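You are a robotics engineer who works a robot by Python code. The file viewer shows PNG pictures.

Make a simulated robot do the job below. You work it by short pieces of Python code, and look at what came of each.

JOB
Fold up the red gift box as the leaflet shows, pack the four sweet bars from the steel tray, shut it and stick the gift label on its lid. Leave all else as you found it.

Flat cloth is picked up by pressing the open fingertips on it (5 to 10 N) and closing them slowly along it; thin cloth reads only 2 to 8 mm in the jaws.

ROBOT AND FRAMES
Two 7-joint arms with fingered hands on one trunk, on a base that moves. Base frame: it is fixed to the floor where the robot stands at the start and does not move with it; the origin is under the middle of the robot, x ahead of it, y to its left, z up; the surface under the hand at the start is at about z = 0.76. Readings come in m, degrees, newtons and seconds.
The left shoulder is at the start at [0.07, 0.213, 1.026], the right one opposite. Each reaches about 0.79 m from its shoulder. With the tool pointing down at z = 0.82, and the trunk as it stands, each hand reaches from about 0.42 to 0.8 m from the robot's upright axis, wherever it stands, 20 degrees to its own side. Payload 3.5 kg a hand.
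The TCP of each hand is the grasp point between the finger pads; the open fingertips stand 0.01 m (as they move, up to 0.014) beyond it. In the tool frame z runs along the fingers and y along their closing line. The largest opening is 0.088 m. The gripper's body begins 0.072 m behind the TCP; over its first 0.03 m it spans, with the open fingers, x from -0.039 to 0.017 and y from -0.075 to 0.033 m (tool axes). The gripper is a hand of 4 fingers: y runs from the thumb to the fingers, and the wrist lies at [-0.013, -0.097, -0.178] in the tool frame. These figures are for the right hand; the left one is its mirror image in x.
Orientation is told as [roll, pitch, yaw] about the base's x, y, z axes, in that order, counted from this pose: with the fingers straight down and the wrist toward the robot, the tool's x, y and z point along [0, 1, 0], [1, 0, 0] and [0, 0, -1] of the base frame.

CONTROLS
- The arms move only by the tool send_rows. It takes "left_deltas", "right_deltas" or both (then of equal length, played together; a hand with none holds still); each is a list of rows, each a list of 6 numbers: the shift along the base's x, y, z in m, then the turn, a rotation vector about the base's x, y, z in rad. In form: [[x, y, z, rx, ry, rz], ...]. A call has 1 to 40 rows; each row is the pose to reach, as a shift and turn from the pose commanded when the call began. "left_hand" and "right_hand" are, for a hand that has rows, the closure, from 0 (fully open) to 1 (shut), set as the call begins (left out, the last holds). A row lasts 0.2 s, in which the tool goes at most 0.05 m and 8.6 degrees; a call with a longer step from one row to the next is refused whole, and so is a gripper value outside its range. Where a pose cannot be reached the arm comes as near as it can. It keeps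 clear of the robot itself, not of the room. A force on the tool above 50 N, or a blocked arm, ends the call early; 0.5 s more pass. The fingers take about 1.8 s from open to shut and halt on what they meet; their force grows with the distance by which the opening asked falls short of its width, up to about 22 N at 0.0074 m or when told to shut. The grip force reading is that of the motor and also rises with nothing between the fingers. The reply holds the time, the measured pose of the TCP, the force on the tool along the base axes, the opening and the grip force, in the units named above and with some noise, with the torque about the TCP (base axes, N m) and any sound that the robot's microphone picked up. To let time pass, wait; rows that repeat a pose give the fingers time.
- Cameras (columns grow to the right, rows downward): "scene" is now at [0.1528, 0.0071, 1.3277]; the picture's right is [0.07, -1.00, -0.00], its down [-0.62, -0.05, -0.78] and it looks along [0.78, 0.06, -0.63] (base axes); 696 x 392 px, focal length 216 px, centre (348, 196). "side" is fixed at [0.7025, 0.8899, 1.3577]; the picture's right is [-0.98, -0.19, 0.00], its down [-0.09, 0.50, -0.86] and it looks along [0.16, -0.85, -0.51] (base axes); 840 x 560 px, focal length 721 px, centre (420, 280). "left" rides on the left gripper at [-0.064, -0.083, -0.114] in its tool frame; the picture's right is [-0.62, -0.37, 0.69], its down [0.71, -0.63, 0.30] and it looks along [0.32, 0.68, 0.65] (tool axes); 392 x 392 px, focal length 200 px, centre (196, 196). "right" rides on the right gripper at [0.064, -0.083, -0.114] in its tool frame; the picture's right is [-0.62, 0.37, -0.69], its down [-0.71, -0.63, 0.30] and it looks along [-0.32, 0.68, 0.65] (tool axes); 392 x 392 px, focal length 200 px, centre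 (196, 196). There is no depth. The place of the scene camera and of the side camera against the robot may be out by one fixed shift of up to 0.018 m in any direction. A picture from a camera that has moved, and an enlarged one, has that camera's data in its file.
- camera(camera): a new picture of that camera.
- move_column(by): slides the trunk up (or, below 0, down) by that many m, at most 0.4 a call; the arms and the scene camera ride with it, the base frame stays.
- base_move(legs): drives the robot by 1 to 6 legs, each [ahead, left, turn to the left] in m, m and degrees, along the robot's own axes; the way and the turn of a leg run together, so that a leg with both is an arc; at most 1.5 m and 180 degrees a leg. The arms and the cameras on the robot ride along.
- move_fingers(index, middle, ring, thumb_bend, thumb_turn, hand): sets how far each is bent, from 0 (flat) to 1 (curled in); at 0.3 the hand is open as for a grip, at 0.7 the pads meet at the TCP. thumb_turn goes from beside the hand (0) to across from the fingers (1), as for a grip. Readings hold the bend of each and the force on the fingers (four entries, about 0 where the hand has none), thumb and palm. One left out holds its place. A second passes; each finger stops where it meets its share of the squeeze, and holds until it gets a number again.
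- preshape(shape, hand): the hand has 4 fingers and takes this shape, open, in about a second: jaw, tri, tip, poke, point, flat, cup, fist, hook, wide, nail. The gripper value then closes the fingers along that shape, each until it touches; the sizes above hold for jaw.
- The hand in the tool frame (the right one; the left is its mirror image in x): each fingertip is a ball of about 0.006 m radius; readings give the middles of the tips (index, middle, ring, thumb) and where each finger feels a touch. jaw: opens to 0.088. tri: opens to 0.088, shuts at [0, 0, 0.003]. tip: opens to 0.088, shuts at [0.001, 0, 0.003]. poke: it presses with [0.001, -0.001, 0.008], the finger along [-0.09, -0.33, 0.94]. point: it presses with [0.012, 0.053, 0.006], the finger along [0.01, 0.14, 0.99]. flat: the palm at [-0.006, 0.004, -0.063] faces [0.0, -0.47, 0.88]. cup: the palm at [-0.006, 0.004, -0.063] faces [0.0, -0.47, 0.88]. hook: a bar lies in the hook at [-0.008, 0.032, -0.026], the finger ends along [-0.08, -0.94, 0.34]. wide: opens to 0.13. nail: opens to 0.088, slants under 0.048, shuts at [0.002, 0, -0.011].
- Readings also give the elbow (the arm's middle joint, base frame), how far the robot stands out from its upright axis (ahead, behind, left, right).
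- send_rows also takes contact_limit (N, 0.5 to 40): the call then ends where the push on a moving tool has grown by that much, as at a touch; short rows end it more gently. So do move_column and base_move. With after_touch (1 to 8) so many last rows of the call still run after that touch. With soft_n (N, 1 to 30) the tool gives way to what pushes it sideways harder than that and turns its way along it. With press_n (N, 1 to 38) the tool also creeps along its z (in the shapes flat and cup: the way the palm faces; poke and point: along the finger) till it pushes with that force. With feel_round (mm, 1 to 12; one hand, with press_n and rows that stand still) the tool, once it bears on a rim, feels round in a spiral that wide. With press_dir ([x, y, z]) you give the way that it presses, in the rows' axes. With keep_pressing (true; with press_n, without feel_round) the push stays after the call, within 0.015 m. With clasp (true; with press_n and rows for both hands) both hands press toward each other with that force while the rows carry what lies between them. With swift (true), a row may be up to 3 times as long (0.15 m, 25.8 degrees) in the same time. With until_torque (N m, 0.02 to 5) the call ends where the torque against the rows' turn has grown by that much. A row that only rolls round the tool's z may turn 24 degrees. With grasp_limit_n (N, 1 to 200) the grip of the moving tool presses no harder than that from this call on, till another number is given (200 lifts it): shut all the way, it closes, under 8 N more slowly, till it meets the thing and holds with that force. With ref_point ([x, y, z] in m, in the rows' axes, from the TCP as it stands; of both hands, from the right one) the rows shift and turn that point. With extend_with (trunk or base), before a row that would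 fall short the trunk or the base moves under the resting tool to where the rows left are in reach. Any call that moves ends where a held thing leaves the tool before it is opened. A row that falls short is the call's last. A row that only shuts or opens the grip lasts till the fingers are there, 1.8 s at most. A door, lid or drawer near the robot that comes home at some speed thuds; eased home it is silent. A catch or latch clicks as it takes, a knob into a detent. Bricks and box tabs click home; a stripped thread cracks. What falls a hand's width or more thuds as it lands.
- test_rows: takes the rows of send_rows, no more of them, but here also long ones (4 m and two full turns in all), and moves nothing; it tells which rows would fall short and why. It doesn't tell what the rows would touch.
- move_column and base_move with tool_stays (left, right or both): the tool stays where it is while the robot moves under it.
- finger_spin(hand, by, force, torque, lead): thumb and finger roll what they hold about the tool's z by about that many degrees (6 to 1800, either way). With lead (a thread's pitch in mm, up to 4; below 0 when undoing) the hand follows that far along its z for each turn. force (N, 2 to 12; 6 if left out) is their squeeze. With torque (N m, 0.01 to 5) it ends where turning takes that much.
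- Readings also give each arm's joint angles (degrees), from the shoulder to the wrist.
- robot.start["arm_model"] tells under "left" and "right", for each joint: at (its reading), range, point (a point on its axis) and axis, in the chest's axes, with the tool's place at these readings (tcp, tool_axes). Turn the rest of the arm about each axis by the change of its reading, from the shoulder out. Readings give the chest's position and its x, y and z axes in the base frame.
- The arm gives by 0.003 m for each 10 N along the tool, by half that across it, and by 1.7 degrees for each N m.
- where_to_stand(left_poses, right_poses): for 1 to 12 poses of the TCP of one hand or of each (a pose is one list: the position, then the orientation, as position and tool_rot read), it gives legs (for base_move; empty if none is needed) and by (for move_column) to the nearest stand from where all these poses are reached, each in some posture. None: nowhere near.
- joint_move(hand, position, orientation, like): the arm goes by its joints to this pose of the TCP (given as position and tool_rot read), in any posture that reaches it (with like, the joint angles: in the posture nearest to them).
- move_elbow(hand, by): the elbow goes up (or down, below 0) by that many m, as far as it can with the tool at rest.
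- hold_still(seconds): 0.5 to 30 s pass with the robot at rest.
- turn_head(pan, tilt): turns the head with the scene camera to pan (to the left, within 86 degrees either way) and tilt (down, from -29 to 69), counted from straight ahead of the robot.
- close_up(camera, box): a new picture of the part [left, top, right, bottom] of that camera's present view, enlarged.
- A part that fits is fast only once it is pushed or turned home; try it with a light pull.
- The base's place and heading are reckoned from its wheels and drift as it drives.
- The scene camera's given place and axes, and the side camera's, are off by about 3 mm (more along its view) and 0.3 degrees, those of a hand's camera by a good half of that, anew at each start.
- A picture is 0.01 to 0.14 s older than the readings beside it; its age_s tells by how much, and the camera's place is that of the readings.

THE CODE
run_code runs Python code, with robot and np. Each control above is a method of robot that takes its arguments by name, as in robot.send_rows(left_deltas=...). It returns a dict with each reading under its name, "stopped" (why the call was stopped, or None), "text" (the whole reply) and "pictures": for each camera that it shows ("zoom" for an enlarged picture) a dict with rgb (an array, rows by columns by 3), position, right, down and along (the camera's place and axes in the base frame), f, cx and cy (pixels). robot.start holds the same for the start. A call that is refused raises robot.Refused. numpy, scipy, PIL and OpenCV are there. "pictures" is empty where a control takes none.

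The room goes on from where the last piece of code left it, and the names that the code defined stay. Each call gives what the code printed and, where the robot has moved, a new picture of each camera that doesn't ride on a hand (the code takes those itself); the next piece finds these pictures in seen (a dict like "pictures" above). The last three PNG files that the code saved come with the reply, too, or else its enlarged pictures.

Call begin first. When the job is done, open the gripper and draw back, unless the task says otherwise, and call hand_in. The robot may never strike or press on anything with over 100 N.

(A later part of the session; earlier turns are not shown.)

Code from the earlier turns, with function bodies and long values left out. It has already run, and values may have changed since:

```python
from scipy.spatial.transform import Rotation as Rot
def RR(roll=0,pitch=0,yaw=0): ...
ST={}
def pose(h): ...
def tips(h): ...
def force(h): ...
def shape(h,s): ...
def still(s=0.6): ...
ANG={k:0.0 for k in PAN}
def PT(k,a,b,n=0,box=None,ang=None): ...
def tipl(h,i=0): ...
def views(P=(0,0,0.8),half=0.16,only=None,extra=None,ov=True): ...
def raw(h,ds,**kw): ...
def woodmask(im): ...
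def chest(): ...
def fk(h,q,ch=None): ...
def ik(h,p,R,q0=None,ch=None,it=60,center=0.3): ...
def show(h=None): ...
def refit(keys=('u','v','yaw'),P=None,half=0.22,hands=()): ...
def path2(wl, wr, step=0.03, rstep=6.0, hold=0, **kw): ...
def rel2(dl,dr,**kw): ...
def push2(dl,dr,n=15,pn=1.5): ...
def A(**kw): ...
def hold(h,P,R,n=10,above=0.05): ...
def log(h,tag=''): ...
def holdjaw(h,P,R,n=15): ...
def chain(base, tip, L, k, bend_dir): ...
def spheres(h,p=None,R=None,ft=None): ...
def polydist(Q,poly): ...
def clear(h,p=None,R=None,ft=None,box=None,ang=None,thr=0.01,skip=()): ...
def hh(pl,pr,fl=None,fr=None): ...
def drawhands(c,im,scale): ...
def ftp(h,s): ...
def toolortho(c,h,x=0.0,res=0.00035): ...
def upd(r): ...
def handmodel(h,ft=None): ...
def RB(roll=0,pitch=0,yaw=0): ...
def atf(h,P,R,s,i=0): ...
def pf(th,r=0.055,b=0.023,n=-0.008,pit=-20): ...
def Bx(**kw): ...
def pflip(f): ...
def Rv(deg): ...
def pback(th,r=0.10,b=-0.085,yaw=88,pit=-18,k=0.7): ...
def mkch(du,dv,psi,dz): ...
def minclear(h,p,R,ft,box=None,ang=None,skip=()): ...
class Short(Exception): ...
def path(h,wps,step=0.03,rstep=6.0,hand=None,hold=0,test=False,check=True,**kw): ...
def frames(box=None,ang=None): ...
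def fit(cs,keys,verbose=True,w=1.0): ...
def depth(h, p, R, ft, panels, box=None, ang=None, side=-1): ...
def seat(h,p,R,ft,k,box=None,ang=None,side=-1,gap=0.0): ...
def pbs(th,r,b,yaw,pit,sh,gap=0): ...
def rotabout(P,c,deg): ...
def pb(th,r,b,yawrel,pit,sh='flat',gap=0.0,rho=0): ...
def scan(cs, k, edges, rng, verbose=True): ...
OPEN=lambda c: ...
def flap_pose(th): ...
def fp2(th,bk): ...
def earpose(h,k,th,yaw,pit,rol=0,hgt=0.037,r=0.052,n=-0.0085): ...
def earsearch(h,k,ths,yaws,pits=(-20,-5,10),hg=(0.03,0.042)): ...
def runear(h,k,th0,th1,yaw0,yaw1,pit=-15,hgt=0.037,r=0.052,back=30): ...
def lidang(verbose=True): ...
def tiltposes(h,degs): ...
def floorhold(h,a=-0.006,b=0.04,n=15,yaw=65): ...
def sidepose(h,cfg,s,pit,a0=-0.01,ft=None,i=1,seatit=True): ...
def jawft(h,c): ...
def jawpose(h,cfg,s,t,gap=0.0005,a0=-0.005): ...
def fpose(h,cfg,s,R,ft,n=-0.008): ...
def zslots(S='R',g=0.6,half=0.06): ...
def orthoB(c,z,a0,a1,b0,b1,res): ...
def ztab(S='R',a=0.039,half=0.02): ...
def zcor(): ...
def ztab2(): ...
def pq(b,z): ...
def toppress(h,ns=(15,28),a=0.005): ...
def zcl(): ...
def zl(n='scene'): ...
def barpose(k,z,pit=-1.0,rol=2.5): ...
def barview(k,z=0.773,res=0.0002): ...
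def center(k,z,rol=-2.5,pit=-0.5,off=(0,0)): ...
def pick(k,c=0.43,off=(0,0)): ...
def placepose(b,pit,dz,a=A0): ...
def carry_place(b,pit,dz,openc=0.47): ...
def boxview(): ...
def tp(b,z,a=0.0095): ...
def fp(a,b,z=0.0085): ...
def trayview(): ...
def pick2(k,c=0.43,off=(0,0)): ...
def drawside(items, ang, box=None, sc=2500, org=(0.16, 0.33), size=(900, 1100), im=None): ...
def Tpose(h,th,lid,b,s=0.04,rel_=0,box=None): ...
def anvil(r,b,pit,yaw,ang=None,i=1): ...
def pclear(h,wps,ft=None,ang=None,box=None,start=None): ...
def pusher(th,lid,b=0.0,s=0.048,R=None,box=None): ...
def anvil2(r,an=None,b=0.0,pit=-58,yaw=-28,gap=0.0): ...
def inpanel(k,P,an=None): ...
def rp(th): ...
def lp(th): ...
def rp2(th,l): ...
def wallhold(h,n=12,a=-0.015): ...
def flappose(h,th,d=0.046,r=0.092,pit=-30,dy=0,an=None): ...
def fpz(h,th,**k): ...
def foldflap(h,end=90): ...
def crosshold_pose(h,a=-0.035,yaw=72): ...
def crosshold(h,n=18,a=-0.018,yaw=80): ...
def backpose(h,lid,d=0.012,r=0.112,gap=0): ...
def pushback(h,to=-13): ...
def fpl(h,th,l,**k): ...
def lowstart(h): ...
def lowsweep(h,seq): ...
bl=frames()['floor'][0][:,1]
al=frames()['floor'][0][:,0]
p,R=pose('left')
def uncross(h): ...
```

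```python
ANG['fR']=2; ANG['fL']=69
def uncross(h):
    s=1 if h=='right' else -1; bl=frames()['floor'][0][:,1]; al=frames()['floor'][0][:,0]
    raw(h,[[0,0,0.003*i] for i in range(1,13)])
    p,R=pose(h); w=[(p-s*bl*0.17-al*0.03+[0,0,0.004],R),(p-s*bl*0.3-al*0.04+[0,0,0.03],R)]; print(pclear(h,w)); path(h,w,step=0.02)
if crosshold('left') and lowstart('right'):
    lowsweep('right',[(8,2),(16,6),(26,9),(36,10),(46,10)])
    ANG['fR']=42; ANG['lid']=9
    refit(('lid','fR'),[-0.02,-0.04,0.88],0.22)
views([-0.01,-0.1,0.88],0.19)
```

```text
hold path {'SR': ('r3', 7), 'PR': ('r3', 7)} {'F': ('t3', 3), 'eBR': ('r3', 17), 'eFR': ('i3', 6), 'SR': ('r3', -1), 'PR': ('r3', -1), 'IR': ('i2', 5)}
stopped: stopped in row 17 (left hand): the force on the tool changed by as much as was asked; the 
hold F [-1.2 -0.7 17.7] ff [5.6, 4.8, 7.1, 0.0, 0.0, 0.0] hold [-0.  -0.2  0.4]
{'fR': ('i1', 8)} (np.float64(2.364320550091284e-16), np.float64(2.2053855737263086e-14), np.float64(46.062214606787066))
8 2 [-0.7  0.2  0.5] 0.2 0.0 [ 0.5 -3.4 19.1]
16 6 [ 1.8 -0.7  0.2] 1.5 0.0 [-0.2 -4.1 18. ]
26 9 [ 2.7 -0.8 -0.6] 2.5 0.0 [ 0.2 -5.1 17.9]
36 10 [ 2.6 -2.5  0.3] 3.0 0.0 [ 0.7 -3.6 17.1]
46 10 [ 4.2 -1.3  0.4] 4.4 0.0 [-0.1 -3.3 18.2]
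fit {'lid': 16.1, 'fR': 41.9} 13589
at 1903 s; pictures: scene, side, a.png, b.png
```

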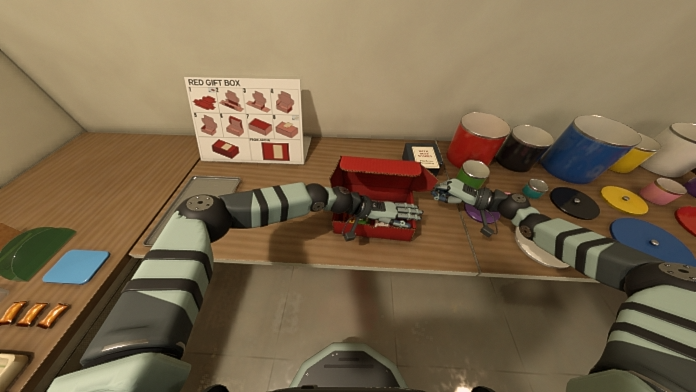

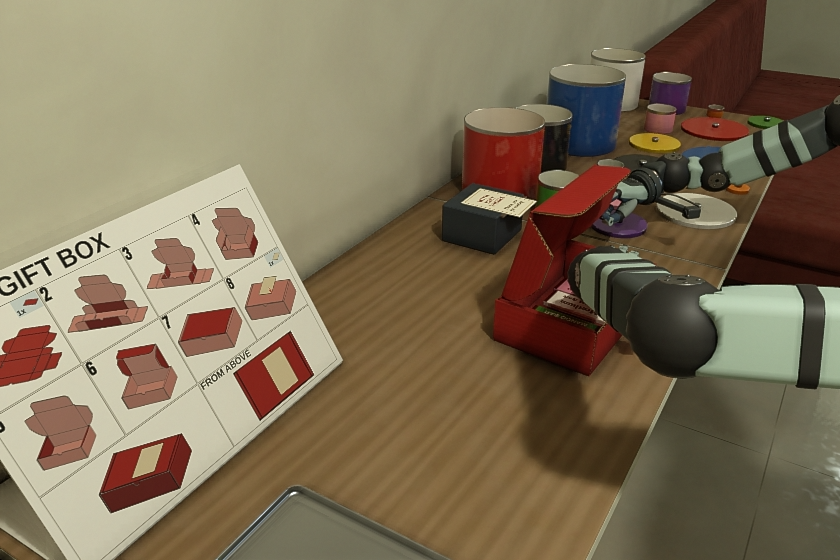

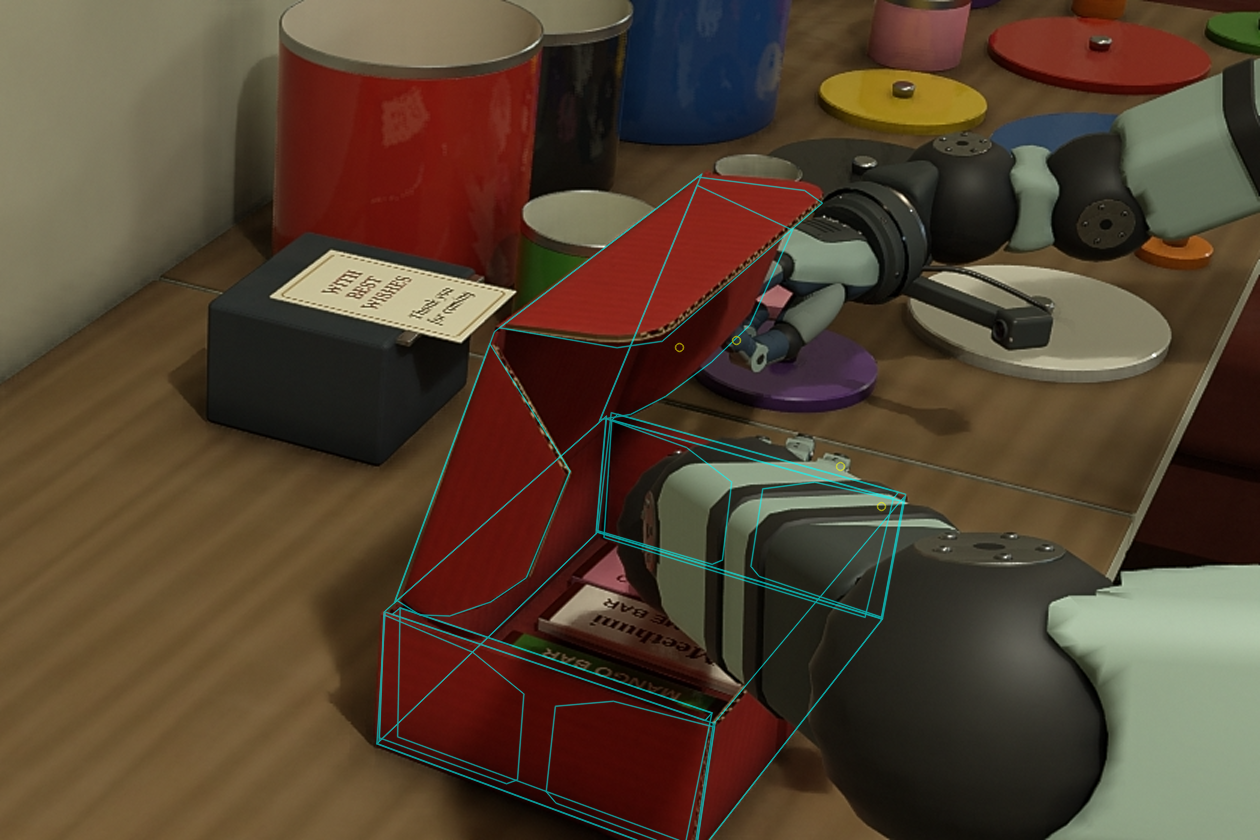

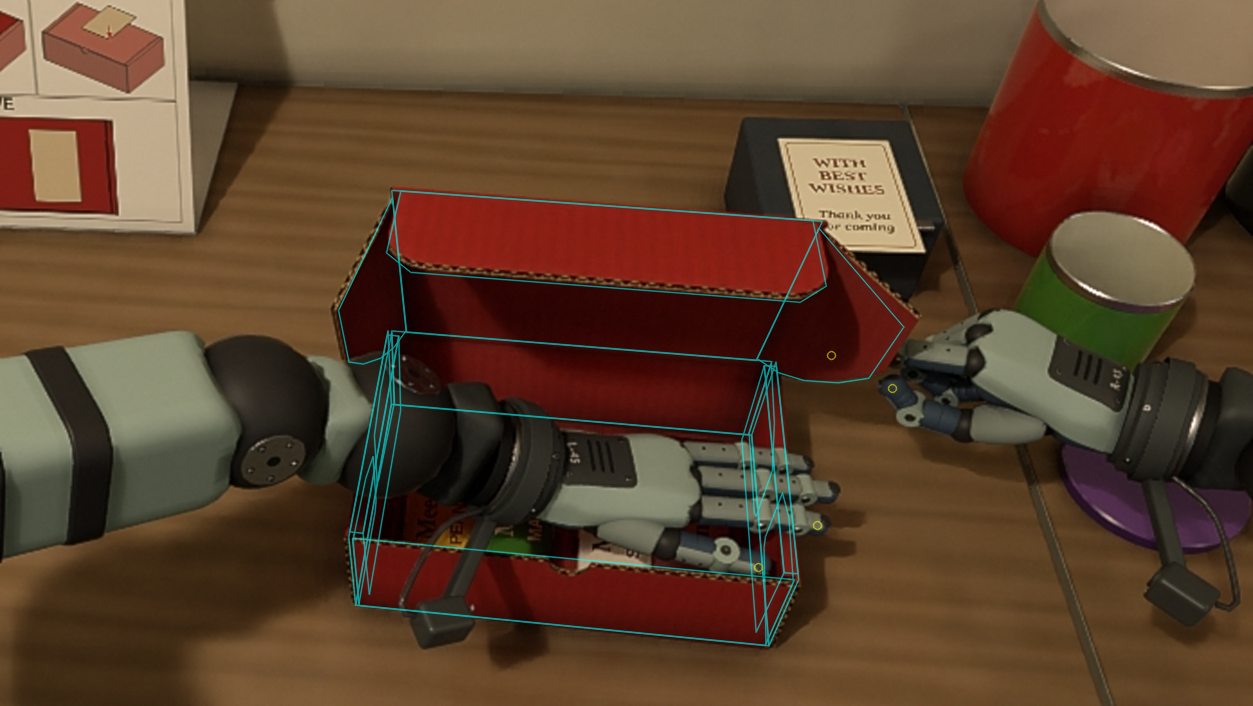

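```python
lowsweep('right',[(56,9),(66,7),(76,5),(86,4),(95,3)])
ANG['fR']=90; ANG['lid']=6
refit(('lid','fR'),[-0.02,-0.04,0.88],0.22)
views([-0.01,-0.1,0.88],0.19)
```

```text
56 9 [ 2.8 -2.4  0.1] 3.5 0.0 [-1.1 -1.1 15.4]
66 7 [ 1.4 -2.5  0.4] 3.2 0.0 [-0.1 -1.4 18.4]
76 5 [ 1.7 -2.2 -1.7] 2.9 0.0 [-1.4 -1.9 18.4]
86 4 [ 1.4 -3.4 -0.8] 3.1 0.0 [-1.8 -1.1 17.7]
95 3 [ 0.3 -3.3  0.7] 3.1 0.0 [-1.2 -2.5 17.7]
fit {'lid': 8.0, 'fR': 98.3} 14127
at 1910 s; pictures: scene, side, a.png, b.png
```

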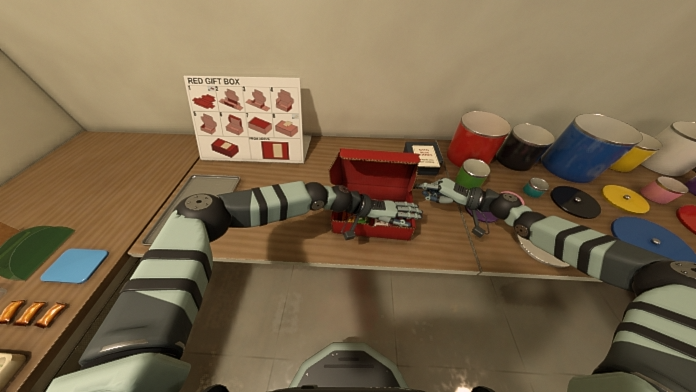

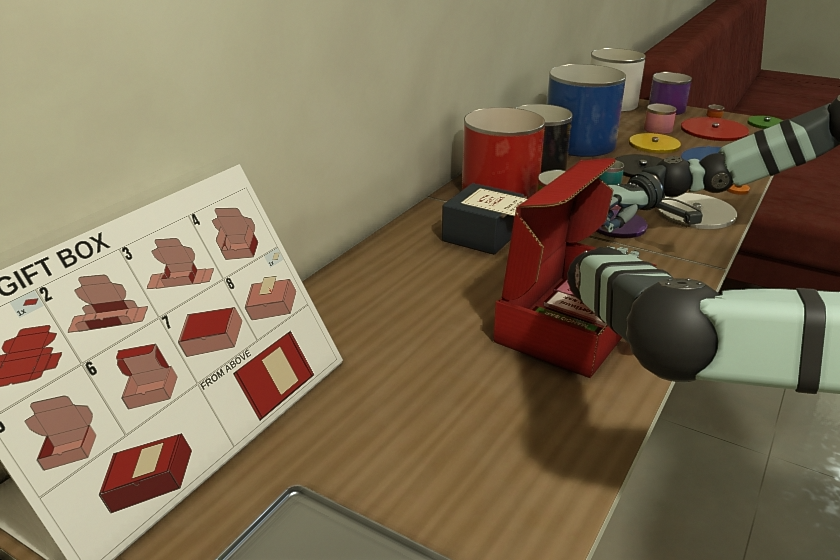

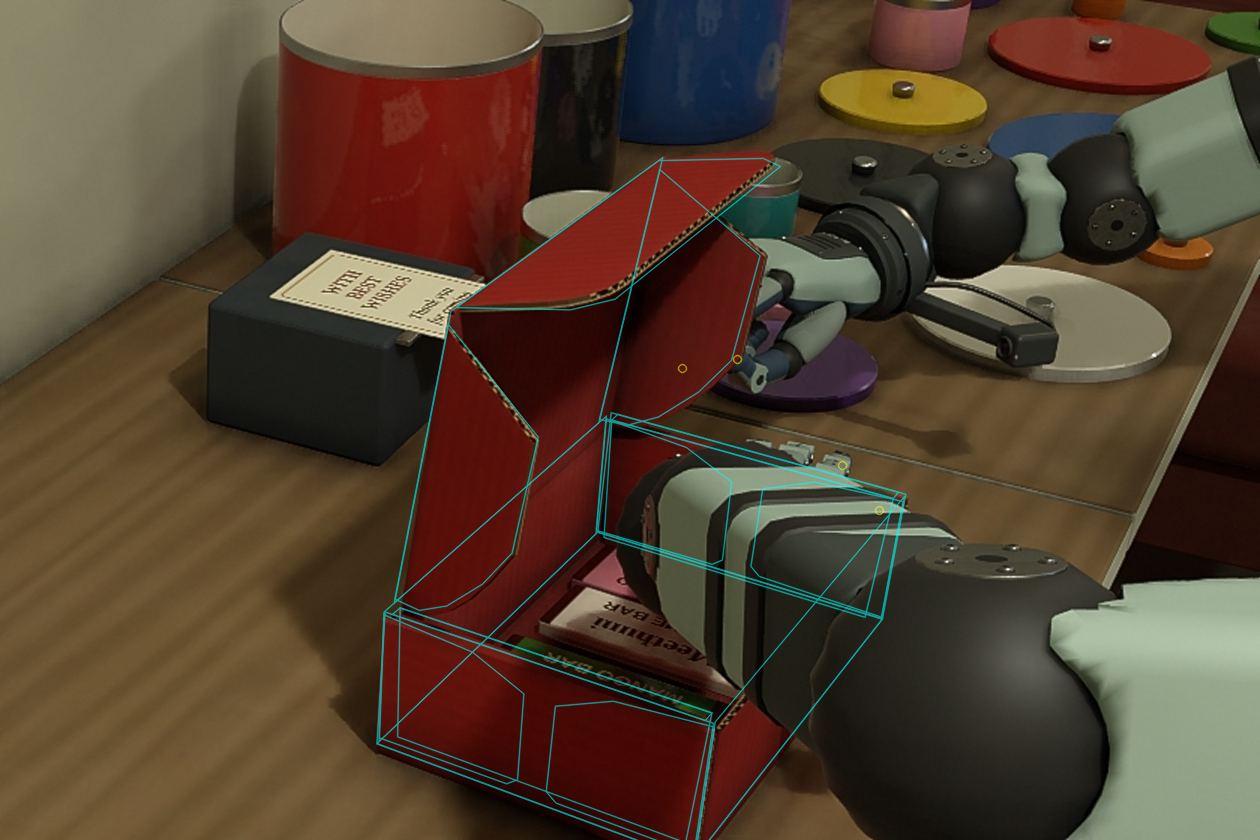

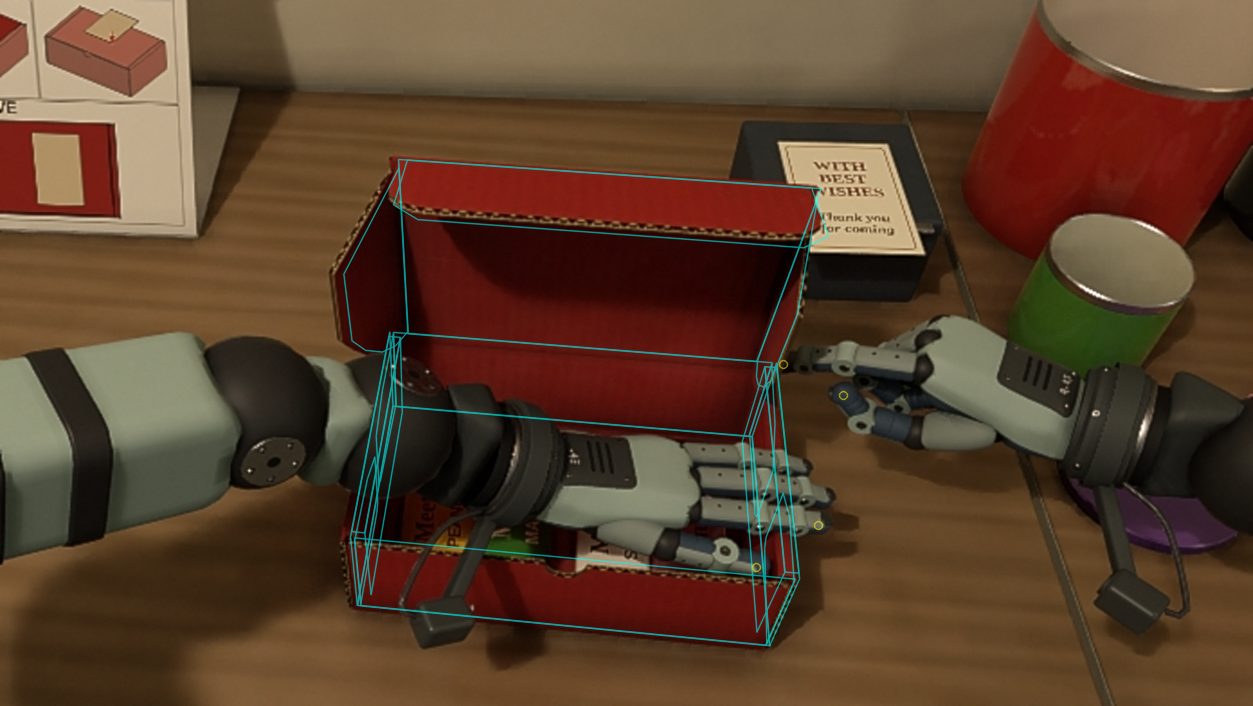

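```python
lowsweep('right',[(104,3),(92,3),(80,3),(68,3),(56,3)])
bl=frames()['floor'][0][:,1]; al=frames()['floor'][0][:,0]
p,R=pose('right'); path('right',[(p-bl*0.05+[0,0,0.01],R),([-0.10,-0.33,0.92],RR(0,-10,65))],step=0.02)
ANG['fR']=70; ANG['lid']=4
uncross('left')
shape('left','jaw'); shape('right','jaw'); still(1.0)
path('left',[([-0.14,0.30,0.88],RR(0,-15,-60))])
refit(('u','v','yaw','lid','fL','fR','T'),[-0.02,-0.04,0.88],0.22)
views([-0.01,-0.07,0.88],0.17)
```

```text
104 3 [-0.4 -3.2  0.2] 2.9 0.0 [-1.7 -1.6 17.5]
92 3 [ 0.4 -1.7  0.5] 1.6 0.1 [-1.4 -1.4 18.4]
80 3 [-0.6 -1.  -0.1] 1.0 0.0 [-1.5 -1.7 17.6]
68 3 [ 0.   0.5 -0.3] 0.0 0.0 [-1.3 -2.5 17.7]
56 3 [-0.2  0.3  0.6] 0.1 0.0 [-0.3 -2.3 16.9]
{'SR': ('m3', 9), 'PR': ('r3', 4), 'IR': ('r3', 5)}
fit {'u': -0.0368, 'v': -0.0688, 'yaw': -6.7, 'lid': 4.9, 'fL': 68.8, 'fR': 72.0, 'T': 67.3} 12489
at 1938 s; pictures: scene, side, a.png, b.png
```

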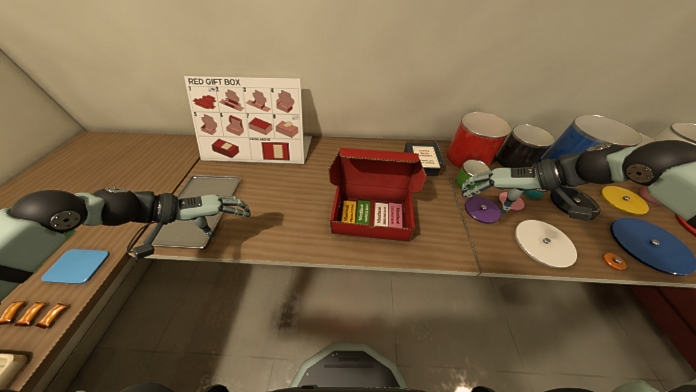

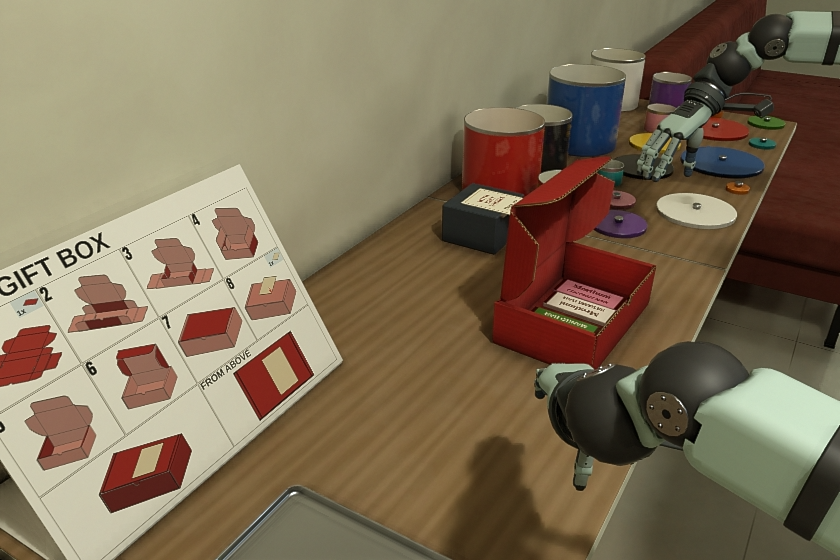

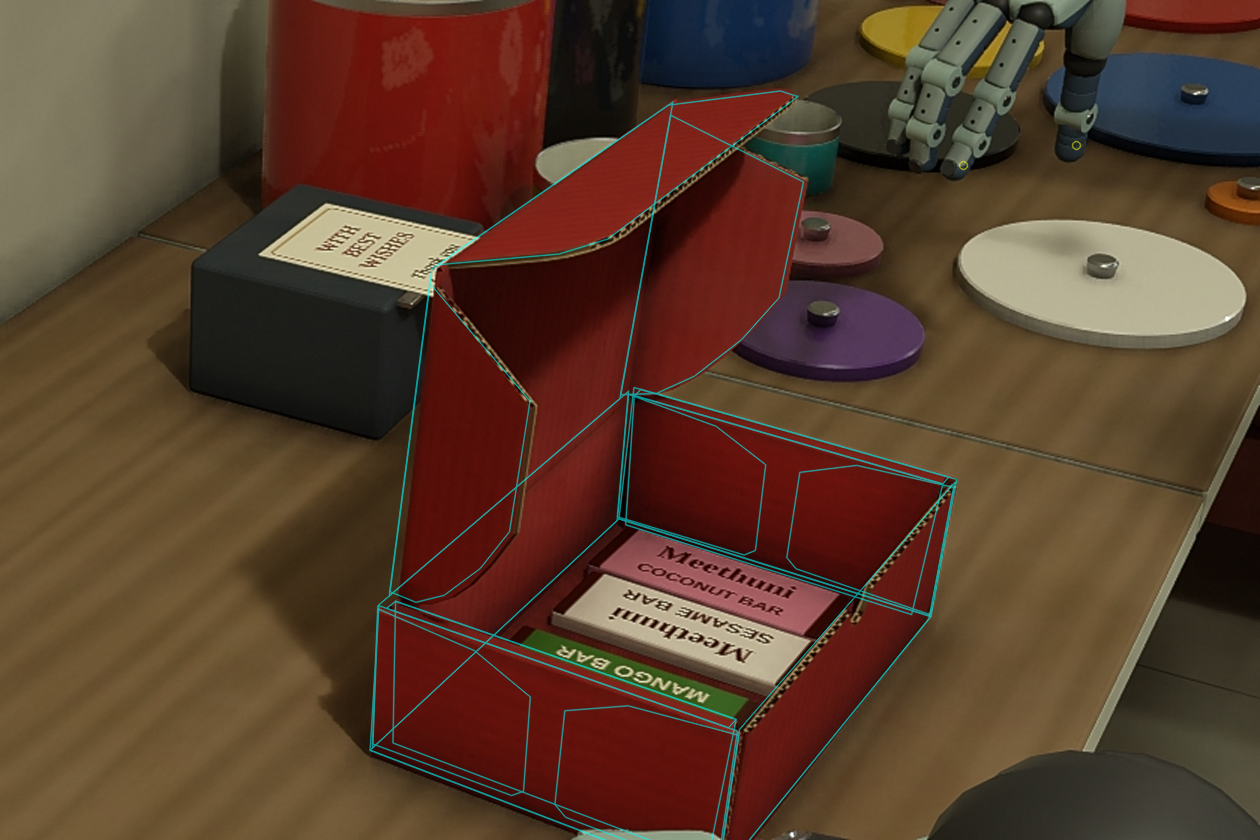

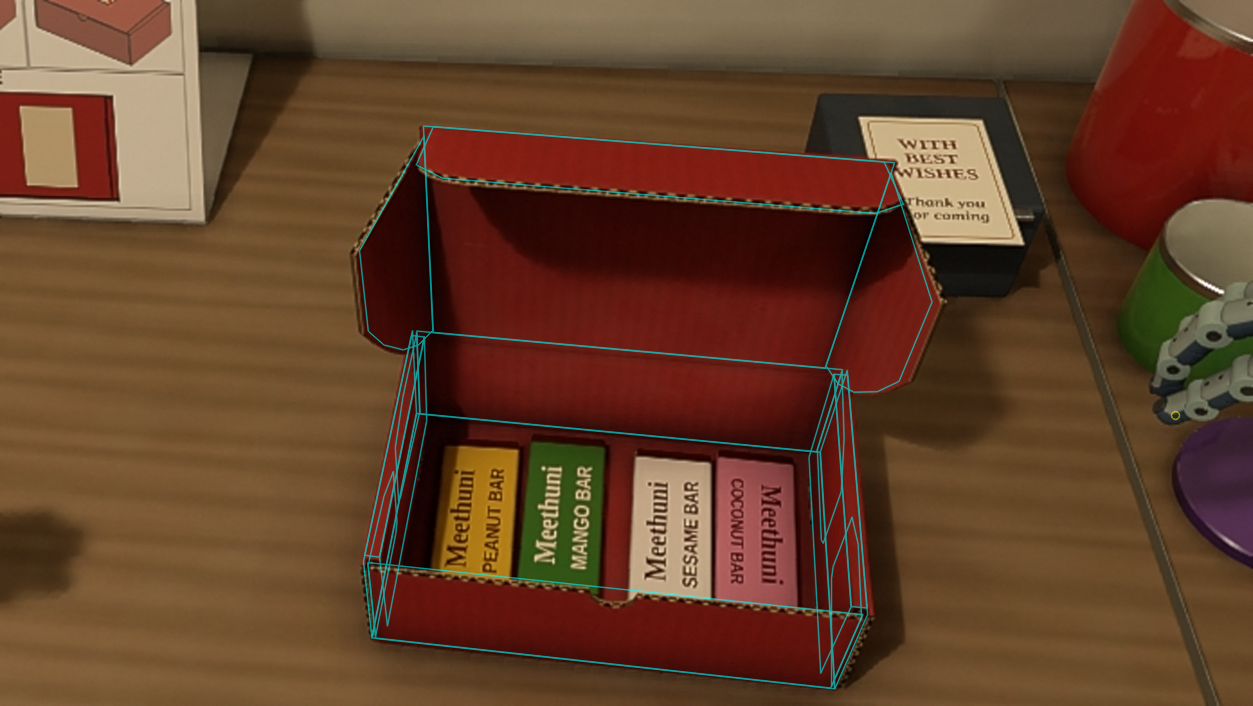

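```python
shape('left','point'); shape('right','point'); still(1.0)
def fph(h,th,l,r=0.114,d=0.028,pit=-32,dy=-18):
    s=1 if h=='left' else -1; k='fL' if s>0 else 'fR'; an=A(lid=l,**{k:th})
    R=RB(0,pit,-s*(90+dy)); return (PT(k,0.1425+r,s*(0.1045+d),-0.008,None,an)-R@tipl(h,0),R)
L0=ANG['lid']
for h in ('left','right'):
    q=None
    for th,l,r,d in ((55,L0,0.114,0.028),(98,L0,0.114,0.028),(98,30,0.107,0.031),(98,64,0.107,0.031)):
        ps=fph(h,th,l,r,d); q,e,er,m=ik(h,*ps,q); an=A(lid=l,fL=th,fR=th)
        print(h,th,l,round(e,4),round(m),clear(h,*ps,None,None,an,thr=0.015))
bl=frames()['floor'][0][:,1]
def pre(h):
    s=1 if h=='left' else -1; p,R=fph(h,58,L0); return [(p+s*bl*0.06,R),(p+s*bl*0.012,R)]
print(pclear('left',pre('left')),pclear('right',pre('right')))
path2(pre('left'),pre('right'),step=0.02)
for th in (70,82,92,100):
    path2([fph('left',th,L0)],[fph('right',th,L0)],step=0.003,hold=2)
    print(th,force('left').round(1),ST['left_finger forces'][0],force('right').round(1),ST['right_finger forces'][0])
ANG['fL']=96; ANG['fR']=96
refit(('u','v','yaw','lid','fL','fR'),[-0.02,-0.04,0.88],0.22)
views([-0.01,-0.07,0.89],0.13)
```

```text
left 55 4.876285990665803 0.0 60 {'fL': ('i3', 0)}
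left 98 4.876285990665803 0.0 60 {'fL': ('i3', 0)}
left 98 30 0.0 57 {'fL': ('i3', 0)}
left 98 64 0.0 53 {'SL': ('i3', 14), 'PL': ('i3', 12), 'IL': ('i3', 13), 'fL': ('i3', 0)}
right 55 4.876285990665803 0.0 55 {'fR': ('i3', 0)}
right 98 4.876285990665803 0.0 54 {'fR': ('i3', 0)}
right 98 30 0.0 44 {'fR': ('i3', 0)}
right 98 64 0.0 40 {'SR': ('i3', 14), 'PR': ('i3', 12), 'IR': ('i3', 13), 'fR': ('i3', 0)}
{} {}
70 [-0.8  0.4  0.2] 0.5 [ 0.4 -0.8  0.8] 0.7
82 [-0.1  1.7 -0.3] 1.1 [ 0.1 -0.6 -0.3] 1.3
92 [0.9 1.9 1.5] 2.6 [-0.4 -2.3  0.1] 2.6
100 [1.3 4.4 0.1] 4.3 [ 0.1 -4.8 -1.4] 4.5
fit {'u': -0.039, 'v': -0.0683, 'yaw': -6.9, 'lid': 5.5, 'fL': 99.1, 'fR': 103.8} 11017
at 1954 s; pictures: scene, side, a.png, b.png
```

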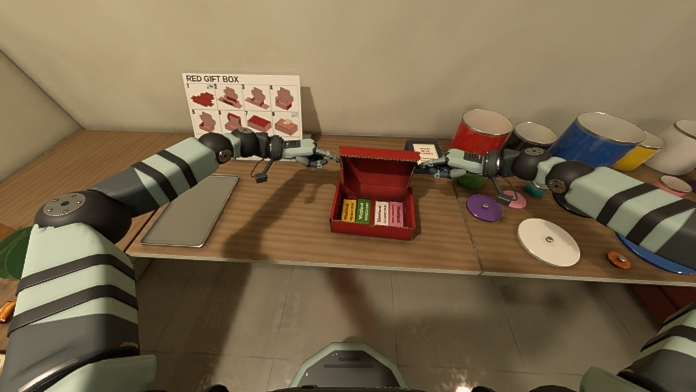

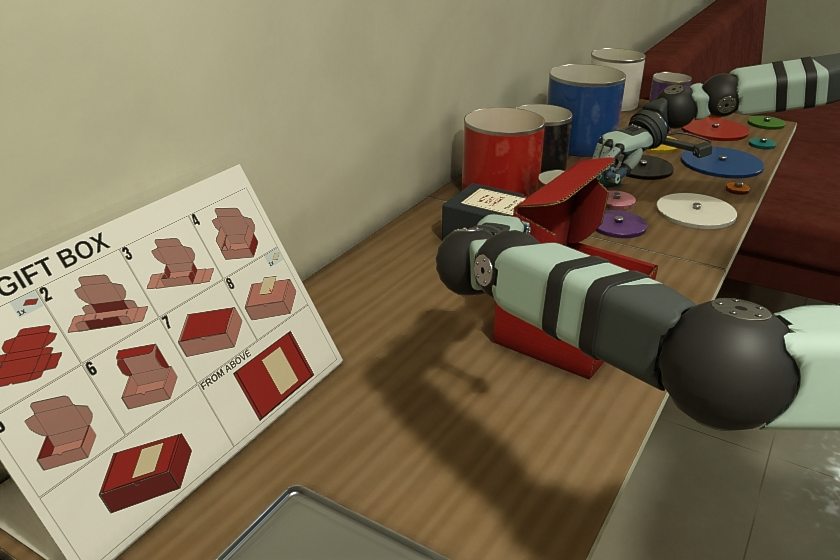

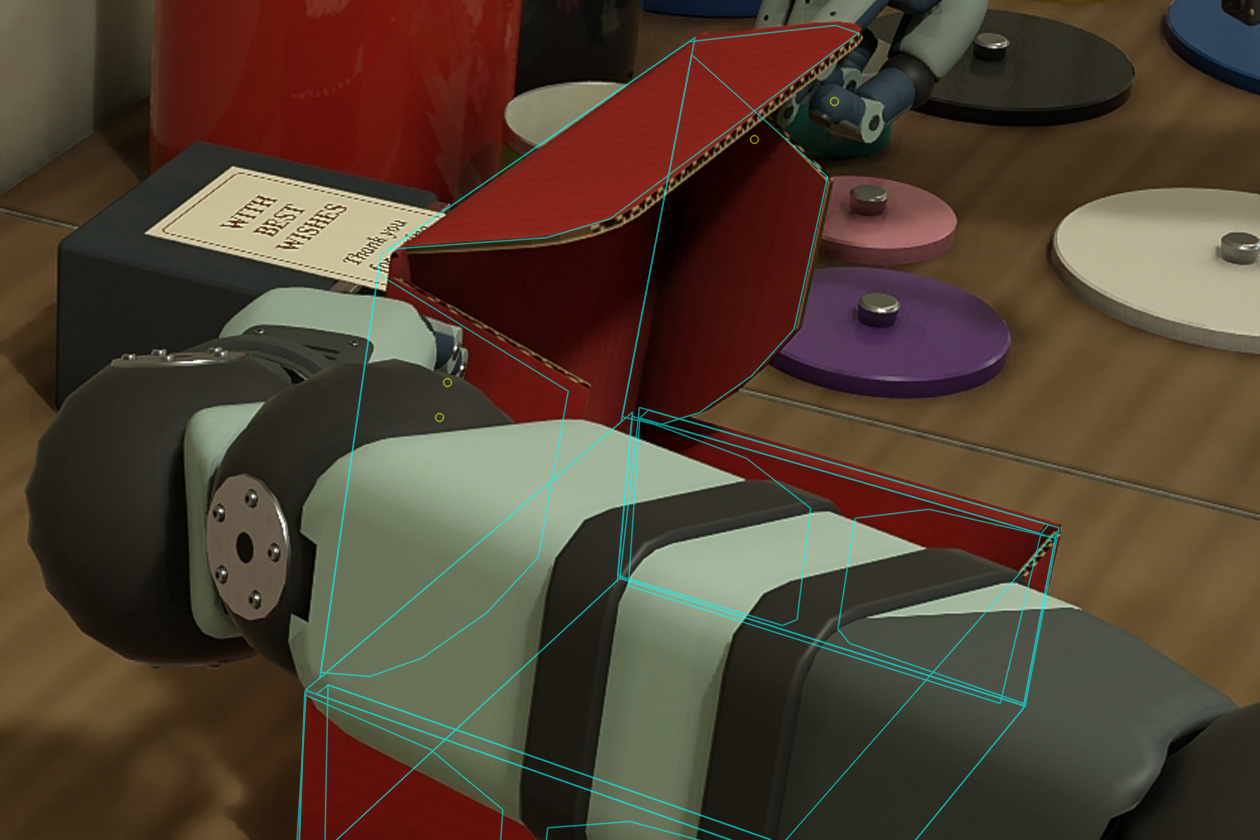

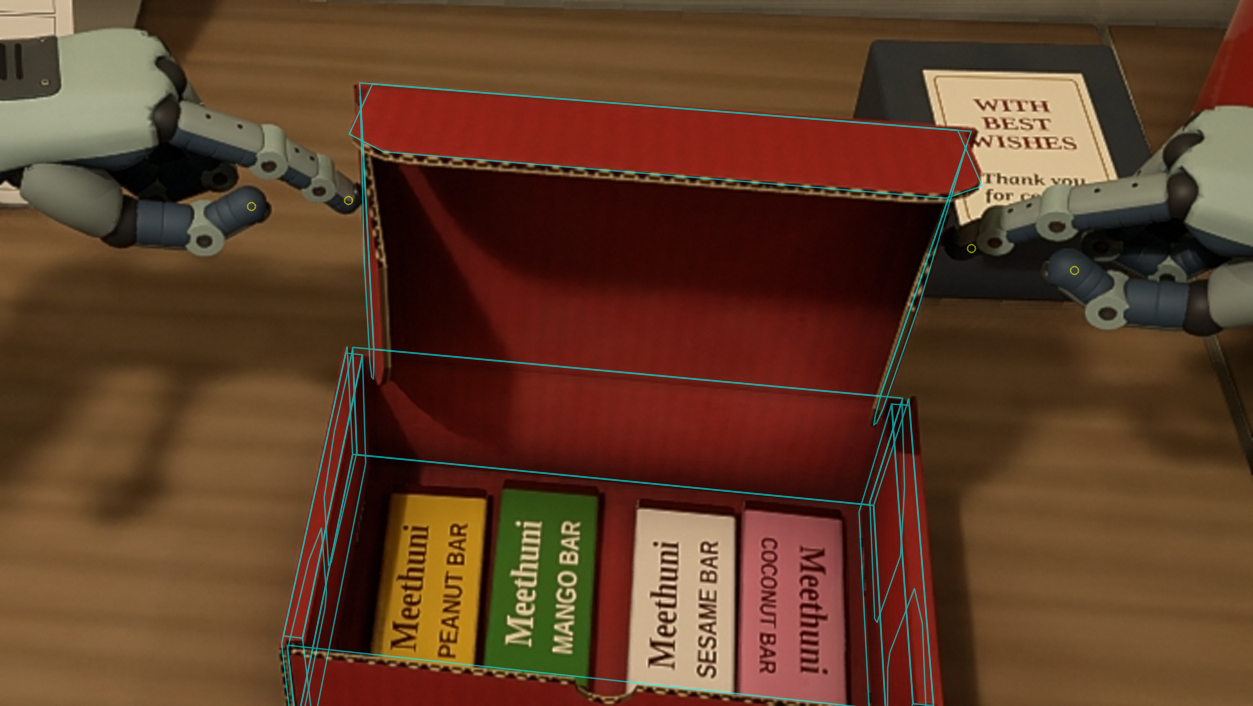

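```python
L0=ANG['lid']
qL=inpanel('lid',tips('left')[0]); qR=inpanel('lid',tips('right')[0]); print(qL.round(4),qR.round(4))
RL_=pose('left')[1]; RR_=pose('right')[1]
def arc(h,l):
    q=(qL if h=='left' else qR).copy(); s=1 if h=='left' else -1
    f=np.interp(l,[L0,12,32,70],[0,0.35,1,1.1]); q[0]-=0.006*f; q[2]+=0.002*f; q[1]+=s*0.0012*min(1,(l-L0)/6)
    R=RL_ if h=='left' else RR_
    return (PT('lid',*q,None,A(lid=l))-R@tipl(h,0),R)
def closeto(ls):
    for a_,b_ in ls:
        seq=np.linspace(a_,b_,max(2,int(abs(b_-a_)/2)+1))[1:]
        path2([arc('left',l) for l in seq],[arc('right',l) for l in seq],step=0.005,hold=1)
        print(round(b_),force('left').round(1),ST['left_finger forces'][0],force('right').round(1),ST['right_finger forces'][0])
closeto([(L0,14),(14,24),(24,34)])
ANG['lid']=32
refit(('u','v','yaw','lid','fL','fR'),[-0.02,-0.04,0.88],0.22)
views([-0.03,-0.07,0.87],0.13)
```

```text
[0.2555 0.1054 0.0268] [ 0.2555 -0.1111  0.0244]
14 [0.5 1.1 0.6] 1.1 [-0.1 -1.2  0.2] 1.1
24 [-0.8  0.3  0.7] 0.7 [ 0.8 -0.6 -0.3] 0.4
34 [-0.   0.4  1.3] 0.1 [ 0.8 -0.4  0.1] 0.1
fit {'u': -0.0402, 'v': -0.0683, 'yaw': -5.5, 'lid': 5.4, 'fL': 133.1, 'fR': 80.9} 12665
at 1959 s; pictures: scene, side, a.png, b.png
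```

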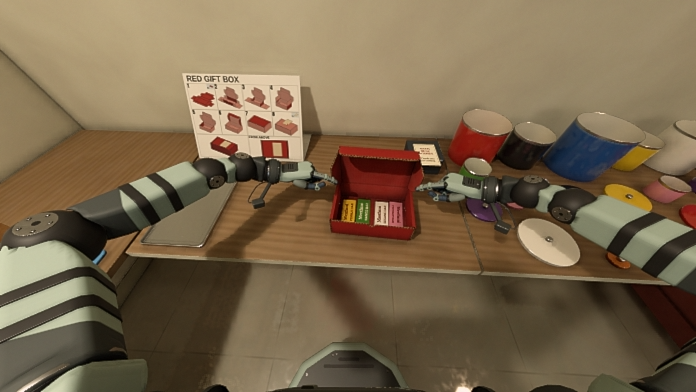

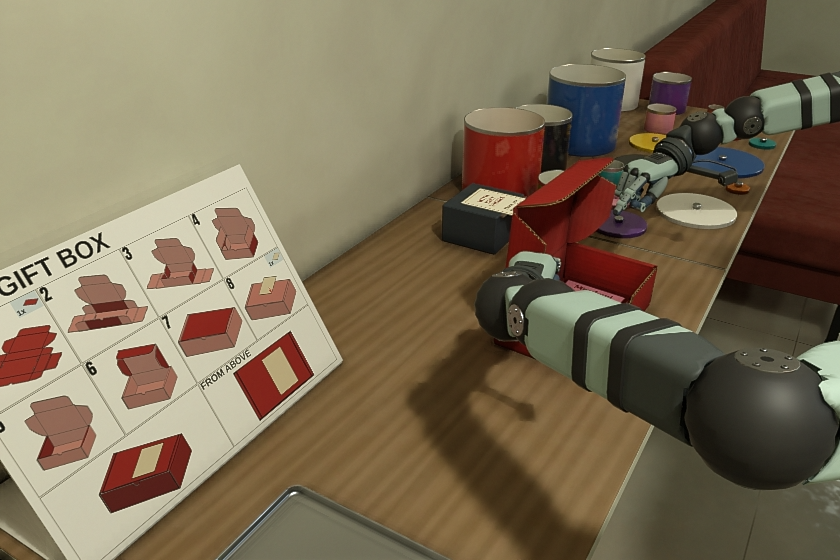

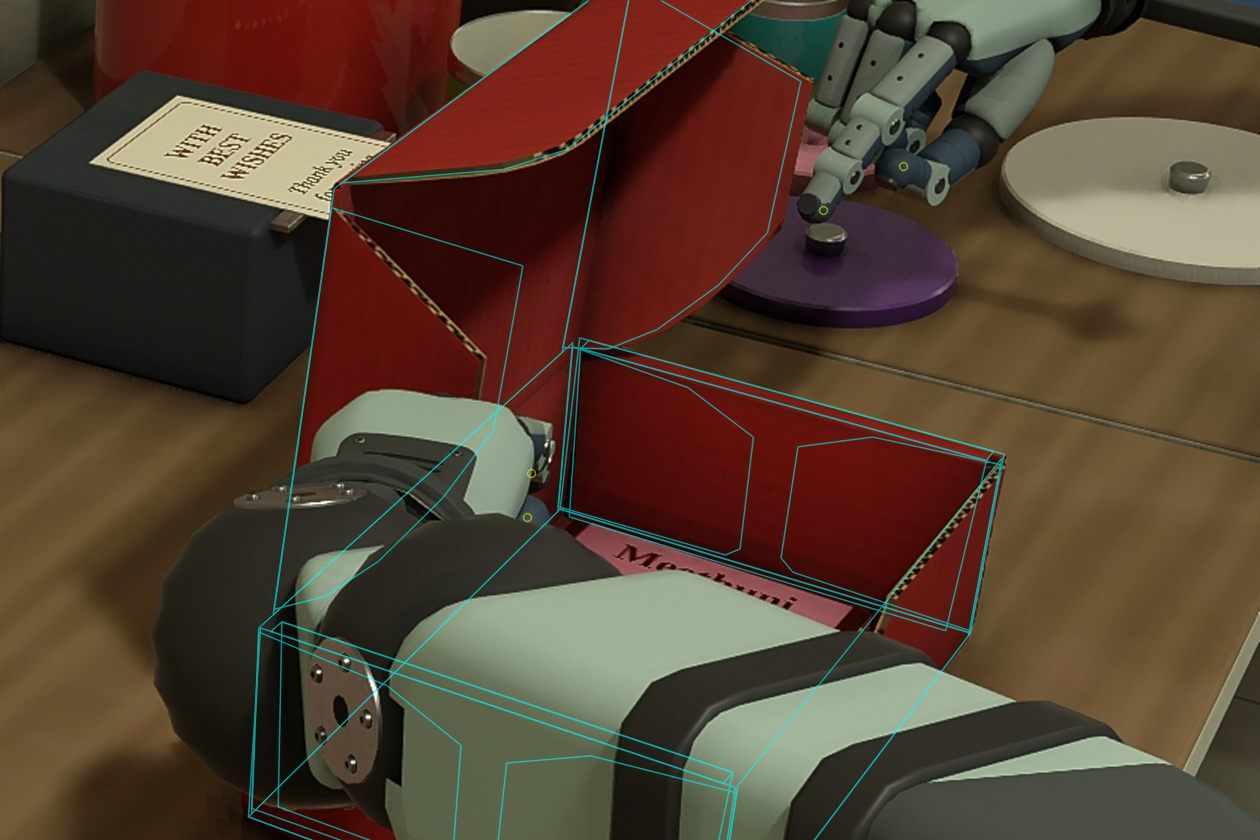

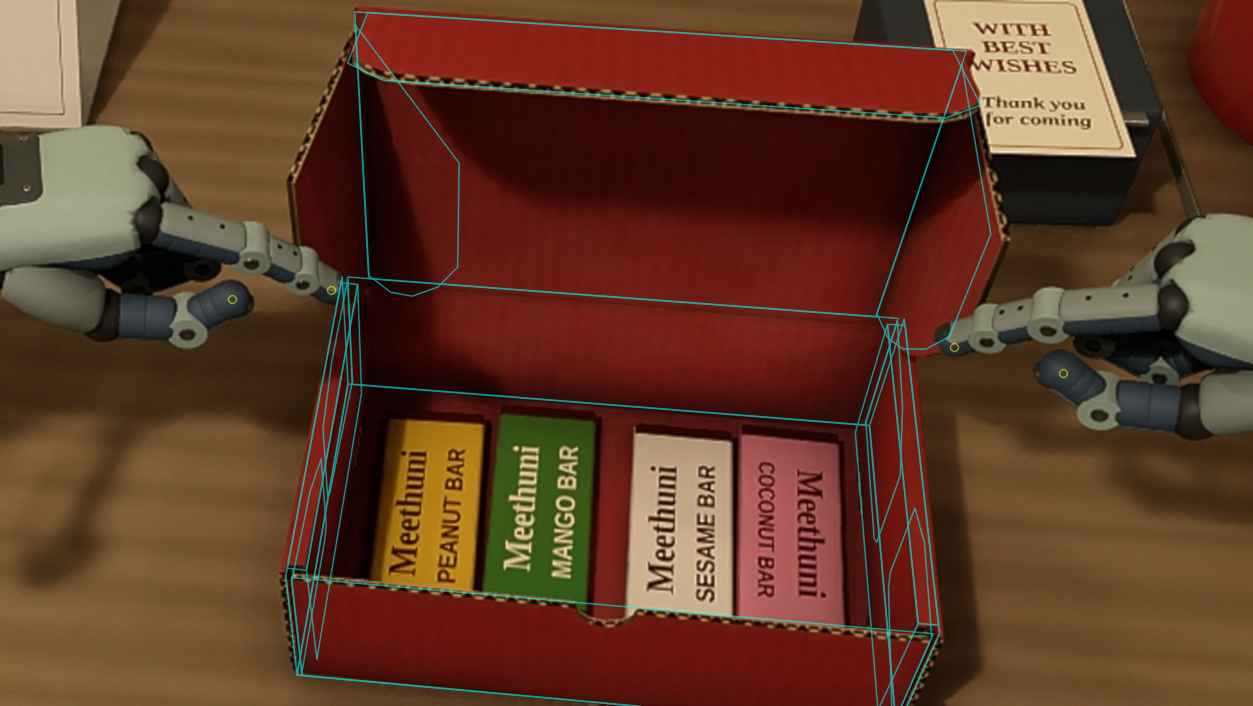

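```python
bl=frames()['floor'][0][:,1]; al=frames()['floor'][0][:,0]
rel2(bl*0.012-al*0.012,-bl*0.012-al*0.012,step=0.006); rel2(bl*0.09+[0,0,0.02],-bl*0.08+[0,0,0.03],step=0.02)
shape('left','jaw'); shape('right','jaw'); still(1.0)
path('left',[([-0.14,0.30,0.89],RR(0,-15,-60))])
ANG.update(fL=72,fR=74,lid=5,T=67)
refit(('u','v','yaw','lid','fL','fR','T'),[-0.02,-0.04,0.88],0.22)
def strad(h,l,th,rf,c,yaw=45,pit=-5,beta=0,gap=0.0,ft=None):
    s=1 if h=='left' else -1; k='fL' if s>0 else 'fR'; an=A(lid=l,fL=th,fR=th); ft=jawft(h,c) if ft is None else ft
    Rf=frames()['floor'][0]; R=Rot.from_rotvec(-np.radians(beta)*Rf[:,1]).as_matrix()@RB(0,pit,-s*yaw)
    p=PT('lid',0.1425+rf,s*0.07,-0.008,None,an)-R@ft[0]
    for _ in range(3):
        q=inpanel(k,p+R@ft[3],an); p=p+s*Rf[:,1]*(q[2]+0.0086)
        dd=depth(h,p,R,ft,['lid'],None,an,side=-1) if False else None
        n=frames(None,an)['lid'][0][:,2]; qq=inpanel('lid',p+ft[:3]@R.T,an); p=p-n*(qq[:,2].max()+0.008+gap)
    return p,R,an,ft
for yaw,c,pit in ((45,0.35,-5),(40,0.4,-10),(50,0.3,0)):
  for h in ('left',):
    q=None
    for l,rf,be in ((5,0.112,0),(20,0.106,5),(35,0.098,12),(50,0.09,20),(64,0.085,28)):
        p,R,an,ft=strad(h,l,97,rf,c,yaw,pit,be); q,e,er,m=ik(h,p,R,q); k='fL' if h=='left' else 'fR'
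        t=inpanel(k,p+R@ft[3],an); i=inpanel('lid',p+R@ft[0],an)
        print(yaw,c,l,round(e,4),round(m),'thumb r,d',round(t[0]-0.1425,3),round(abs(t[1])-0.1045,3),'idx b',round(i[1],3),clear(h,p,R,ft,None,an,thr=0.012,skip=('i3','t3')))
views([-0.03,-0.07,0.88],0.17)
```

```text
fit {'u': -0.0391, 'v': -0.068, 'yaw': -6.2, 'lid': 6.0, 'fL': 76.7, 'fR': 77.8, 'T': 65.8} 12023
45 0.35 5 0.0 42 thumb r,d 0.11 0.037 idx b 0.056 {'lid': ('i1', 4), 'T': ('t1', -3), 'fL': ('t2', 5)}
45 0.35 20 0.0 48 thumb r,d 0.112 0.037 idx b 0.056 {'lid': ('i2', 6), 'T': ('t1', 0), 'fL': ('t2', 5)}
45 0.35 35 0.0 41 thumb r,d 0.11 0.036 idx b 0.056 {'lid': ('i2', 8), 'T': ('t1', 0), 'fL': ('t2', 4)}
45 0.35 50 0.0 31 thumb r,d 0.107 0.034 idx b 0.056 {'lid': ('t1', 6), 'T': ('t1', -1), 'fL': ('t2', 3)}
45 0.35 64 0.0 25 thumb r,d 0.106 0.032 idx b 0.057 {'lid': ('t1', -1), 'T': ('t1', -1), 'fL': ('t2', 2)}
40 0.4 5 0.0 47 thumb r,d 0.104 0.038 idx b 0.063 {'lid': ('i1', 3), 'T': ('t1', -2), 'fL': ('t2', 6)}
40 0.4 20 0.0 47 thumb r,d 0.106 0.039 idx b 0.063 {'lid': ('i1', 5), 'T': ('t1', -1), 'fL': ('t2', 5)}
40 0.4 35 0.0 36 thumb r,d 0.105 0.038 idx b 0.063 {'lid': ('i2', 8), 'T': ('t1', 0), 'fL': ('t2', 5)}
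40 0.4 50 0.0 28 thumb r,d 0.103 0.037 idx b 0.063 {'lid': ('m3', 8), 'T': ('t1', 0), 'fL': ('t2', 4)}
40 0.4 64 0.0 23 thumb r,d 0.102 0.035 idx b 0.063 {'lid': ('t1', 4), 'T': ('t1', 0), 'fL': ('t2', 4)}
50 0.3 5 0.0 36 thumb r,d 0.116 0.035 idx b 0.049 {'lid': ('i2', 4), 'T': ('t1', -4), 'fL': ('t2', 6)}
50 0.3 20 0.0 43 thumb r,d 0.117 0.033 idx b 0.049 {'lid': ('i2', 6), 'T': ('t1', -2), 'fL': ('t2', 5)}
50 0.3 35 0.0 46 thumb r,d 0.115 0.031 idx b 0.049 {'lid': ('i2', 8), 'T': ('t1', -2), 'fL': ('t2', 3)}
50 0.3 50 0.0 35 thumb r,d 0.112 0.029 idx b 0.05 {'lid': ('t1', 3), 'T': ('t1', -2), 'fL': ('t2', 1)}
50 0.3 64 0.0 28 thumb r,d 0.11 0.027 idx b 0.05 {'lid': ('t1', -4), 'T': ('t1', -2), 'fL': ('t2', 0)}
at 1972 s; pictures: scene, side, a.png, b.png
```

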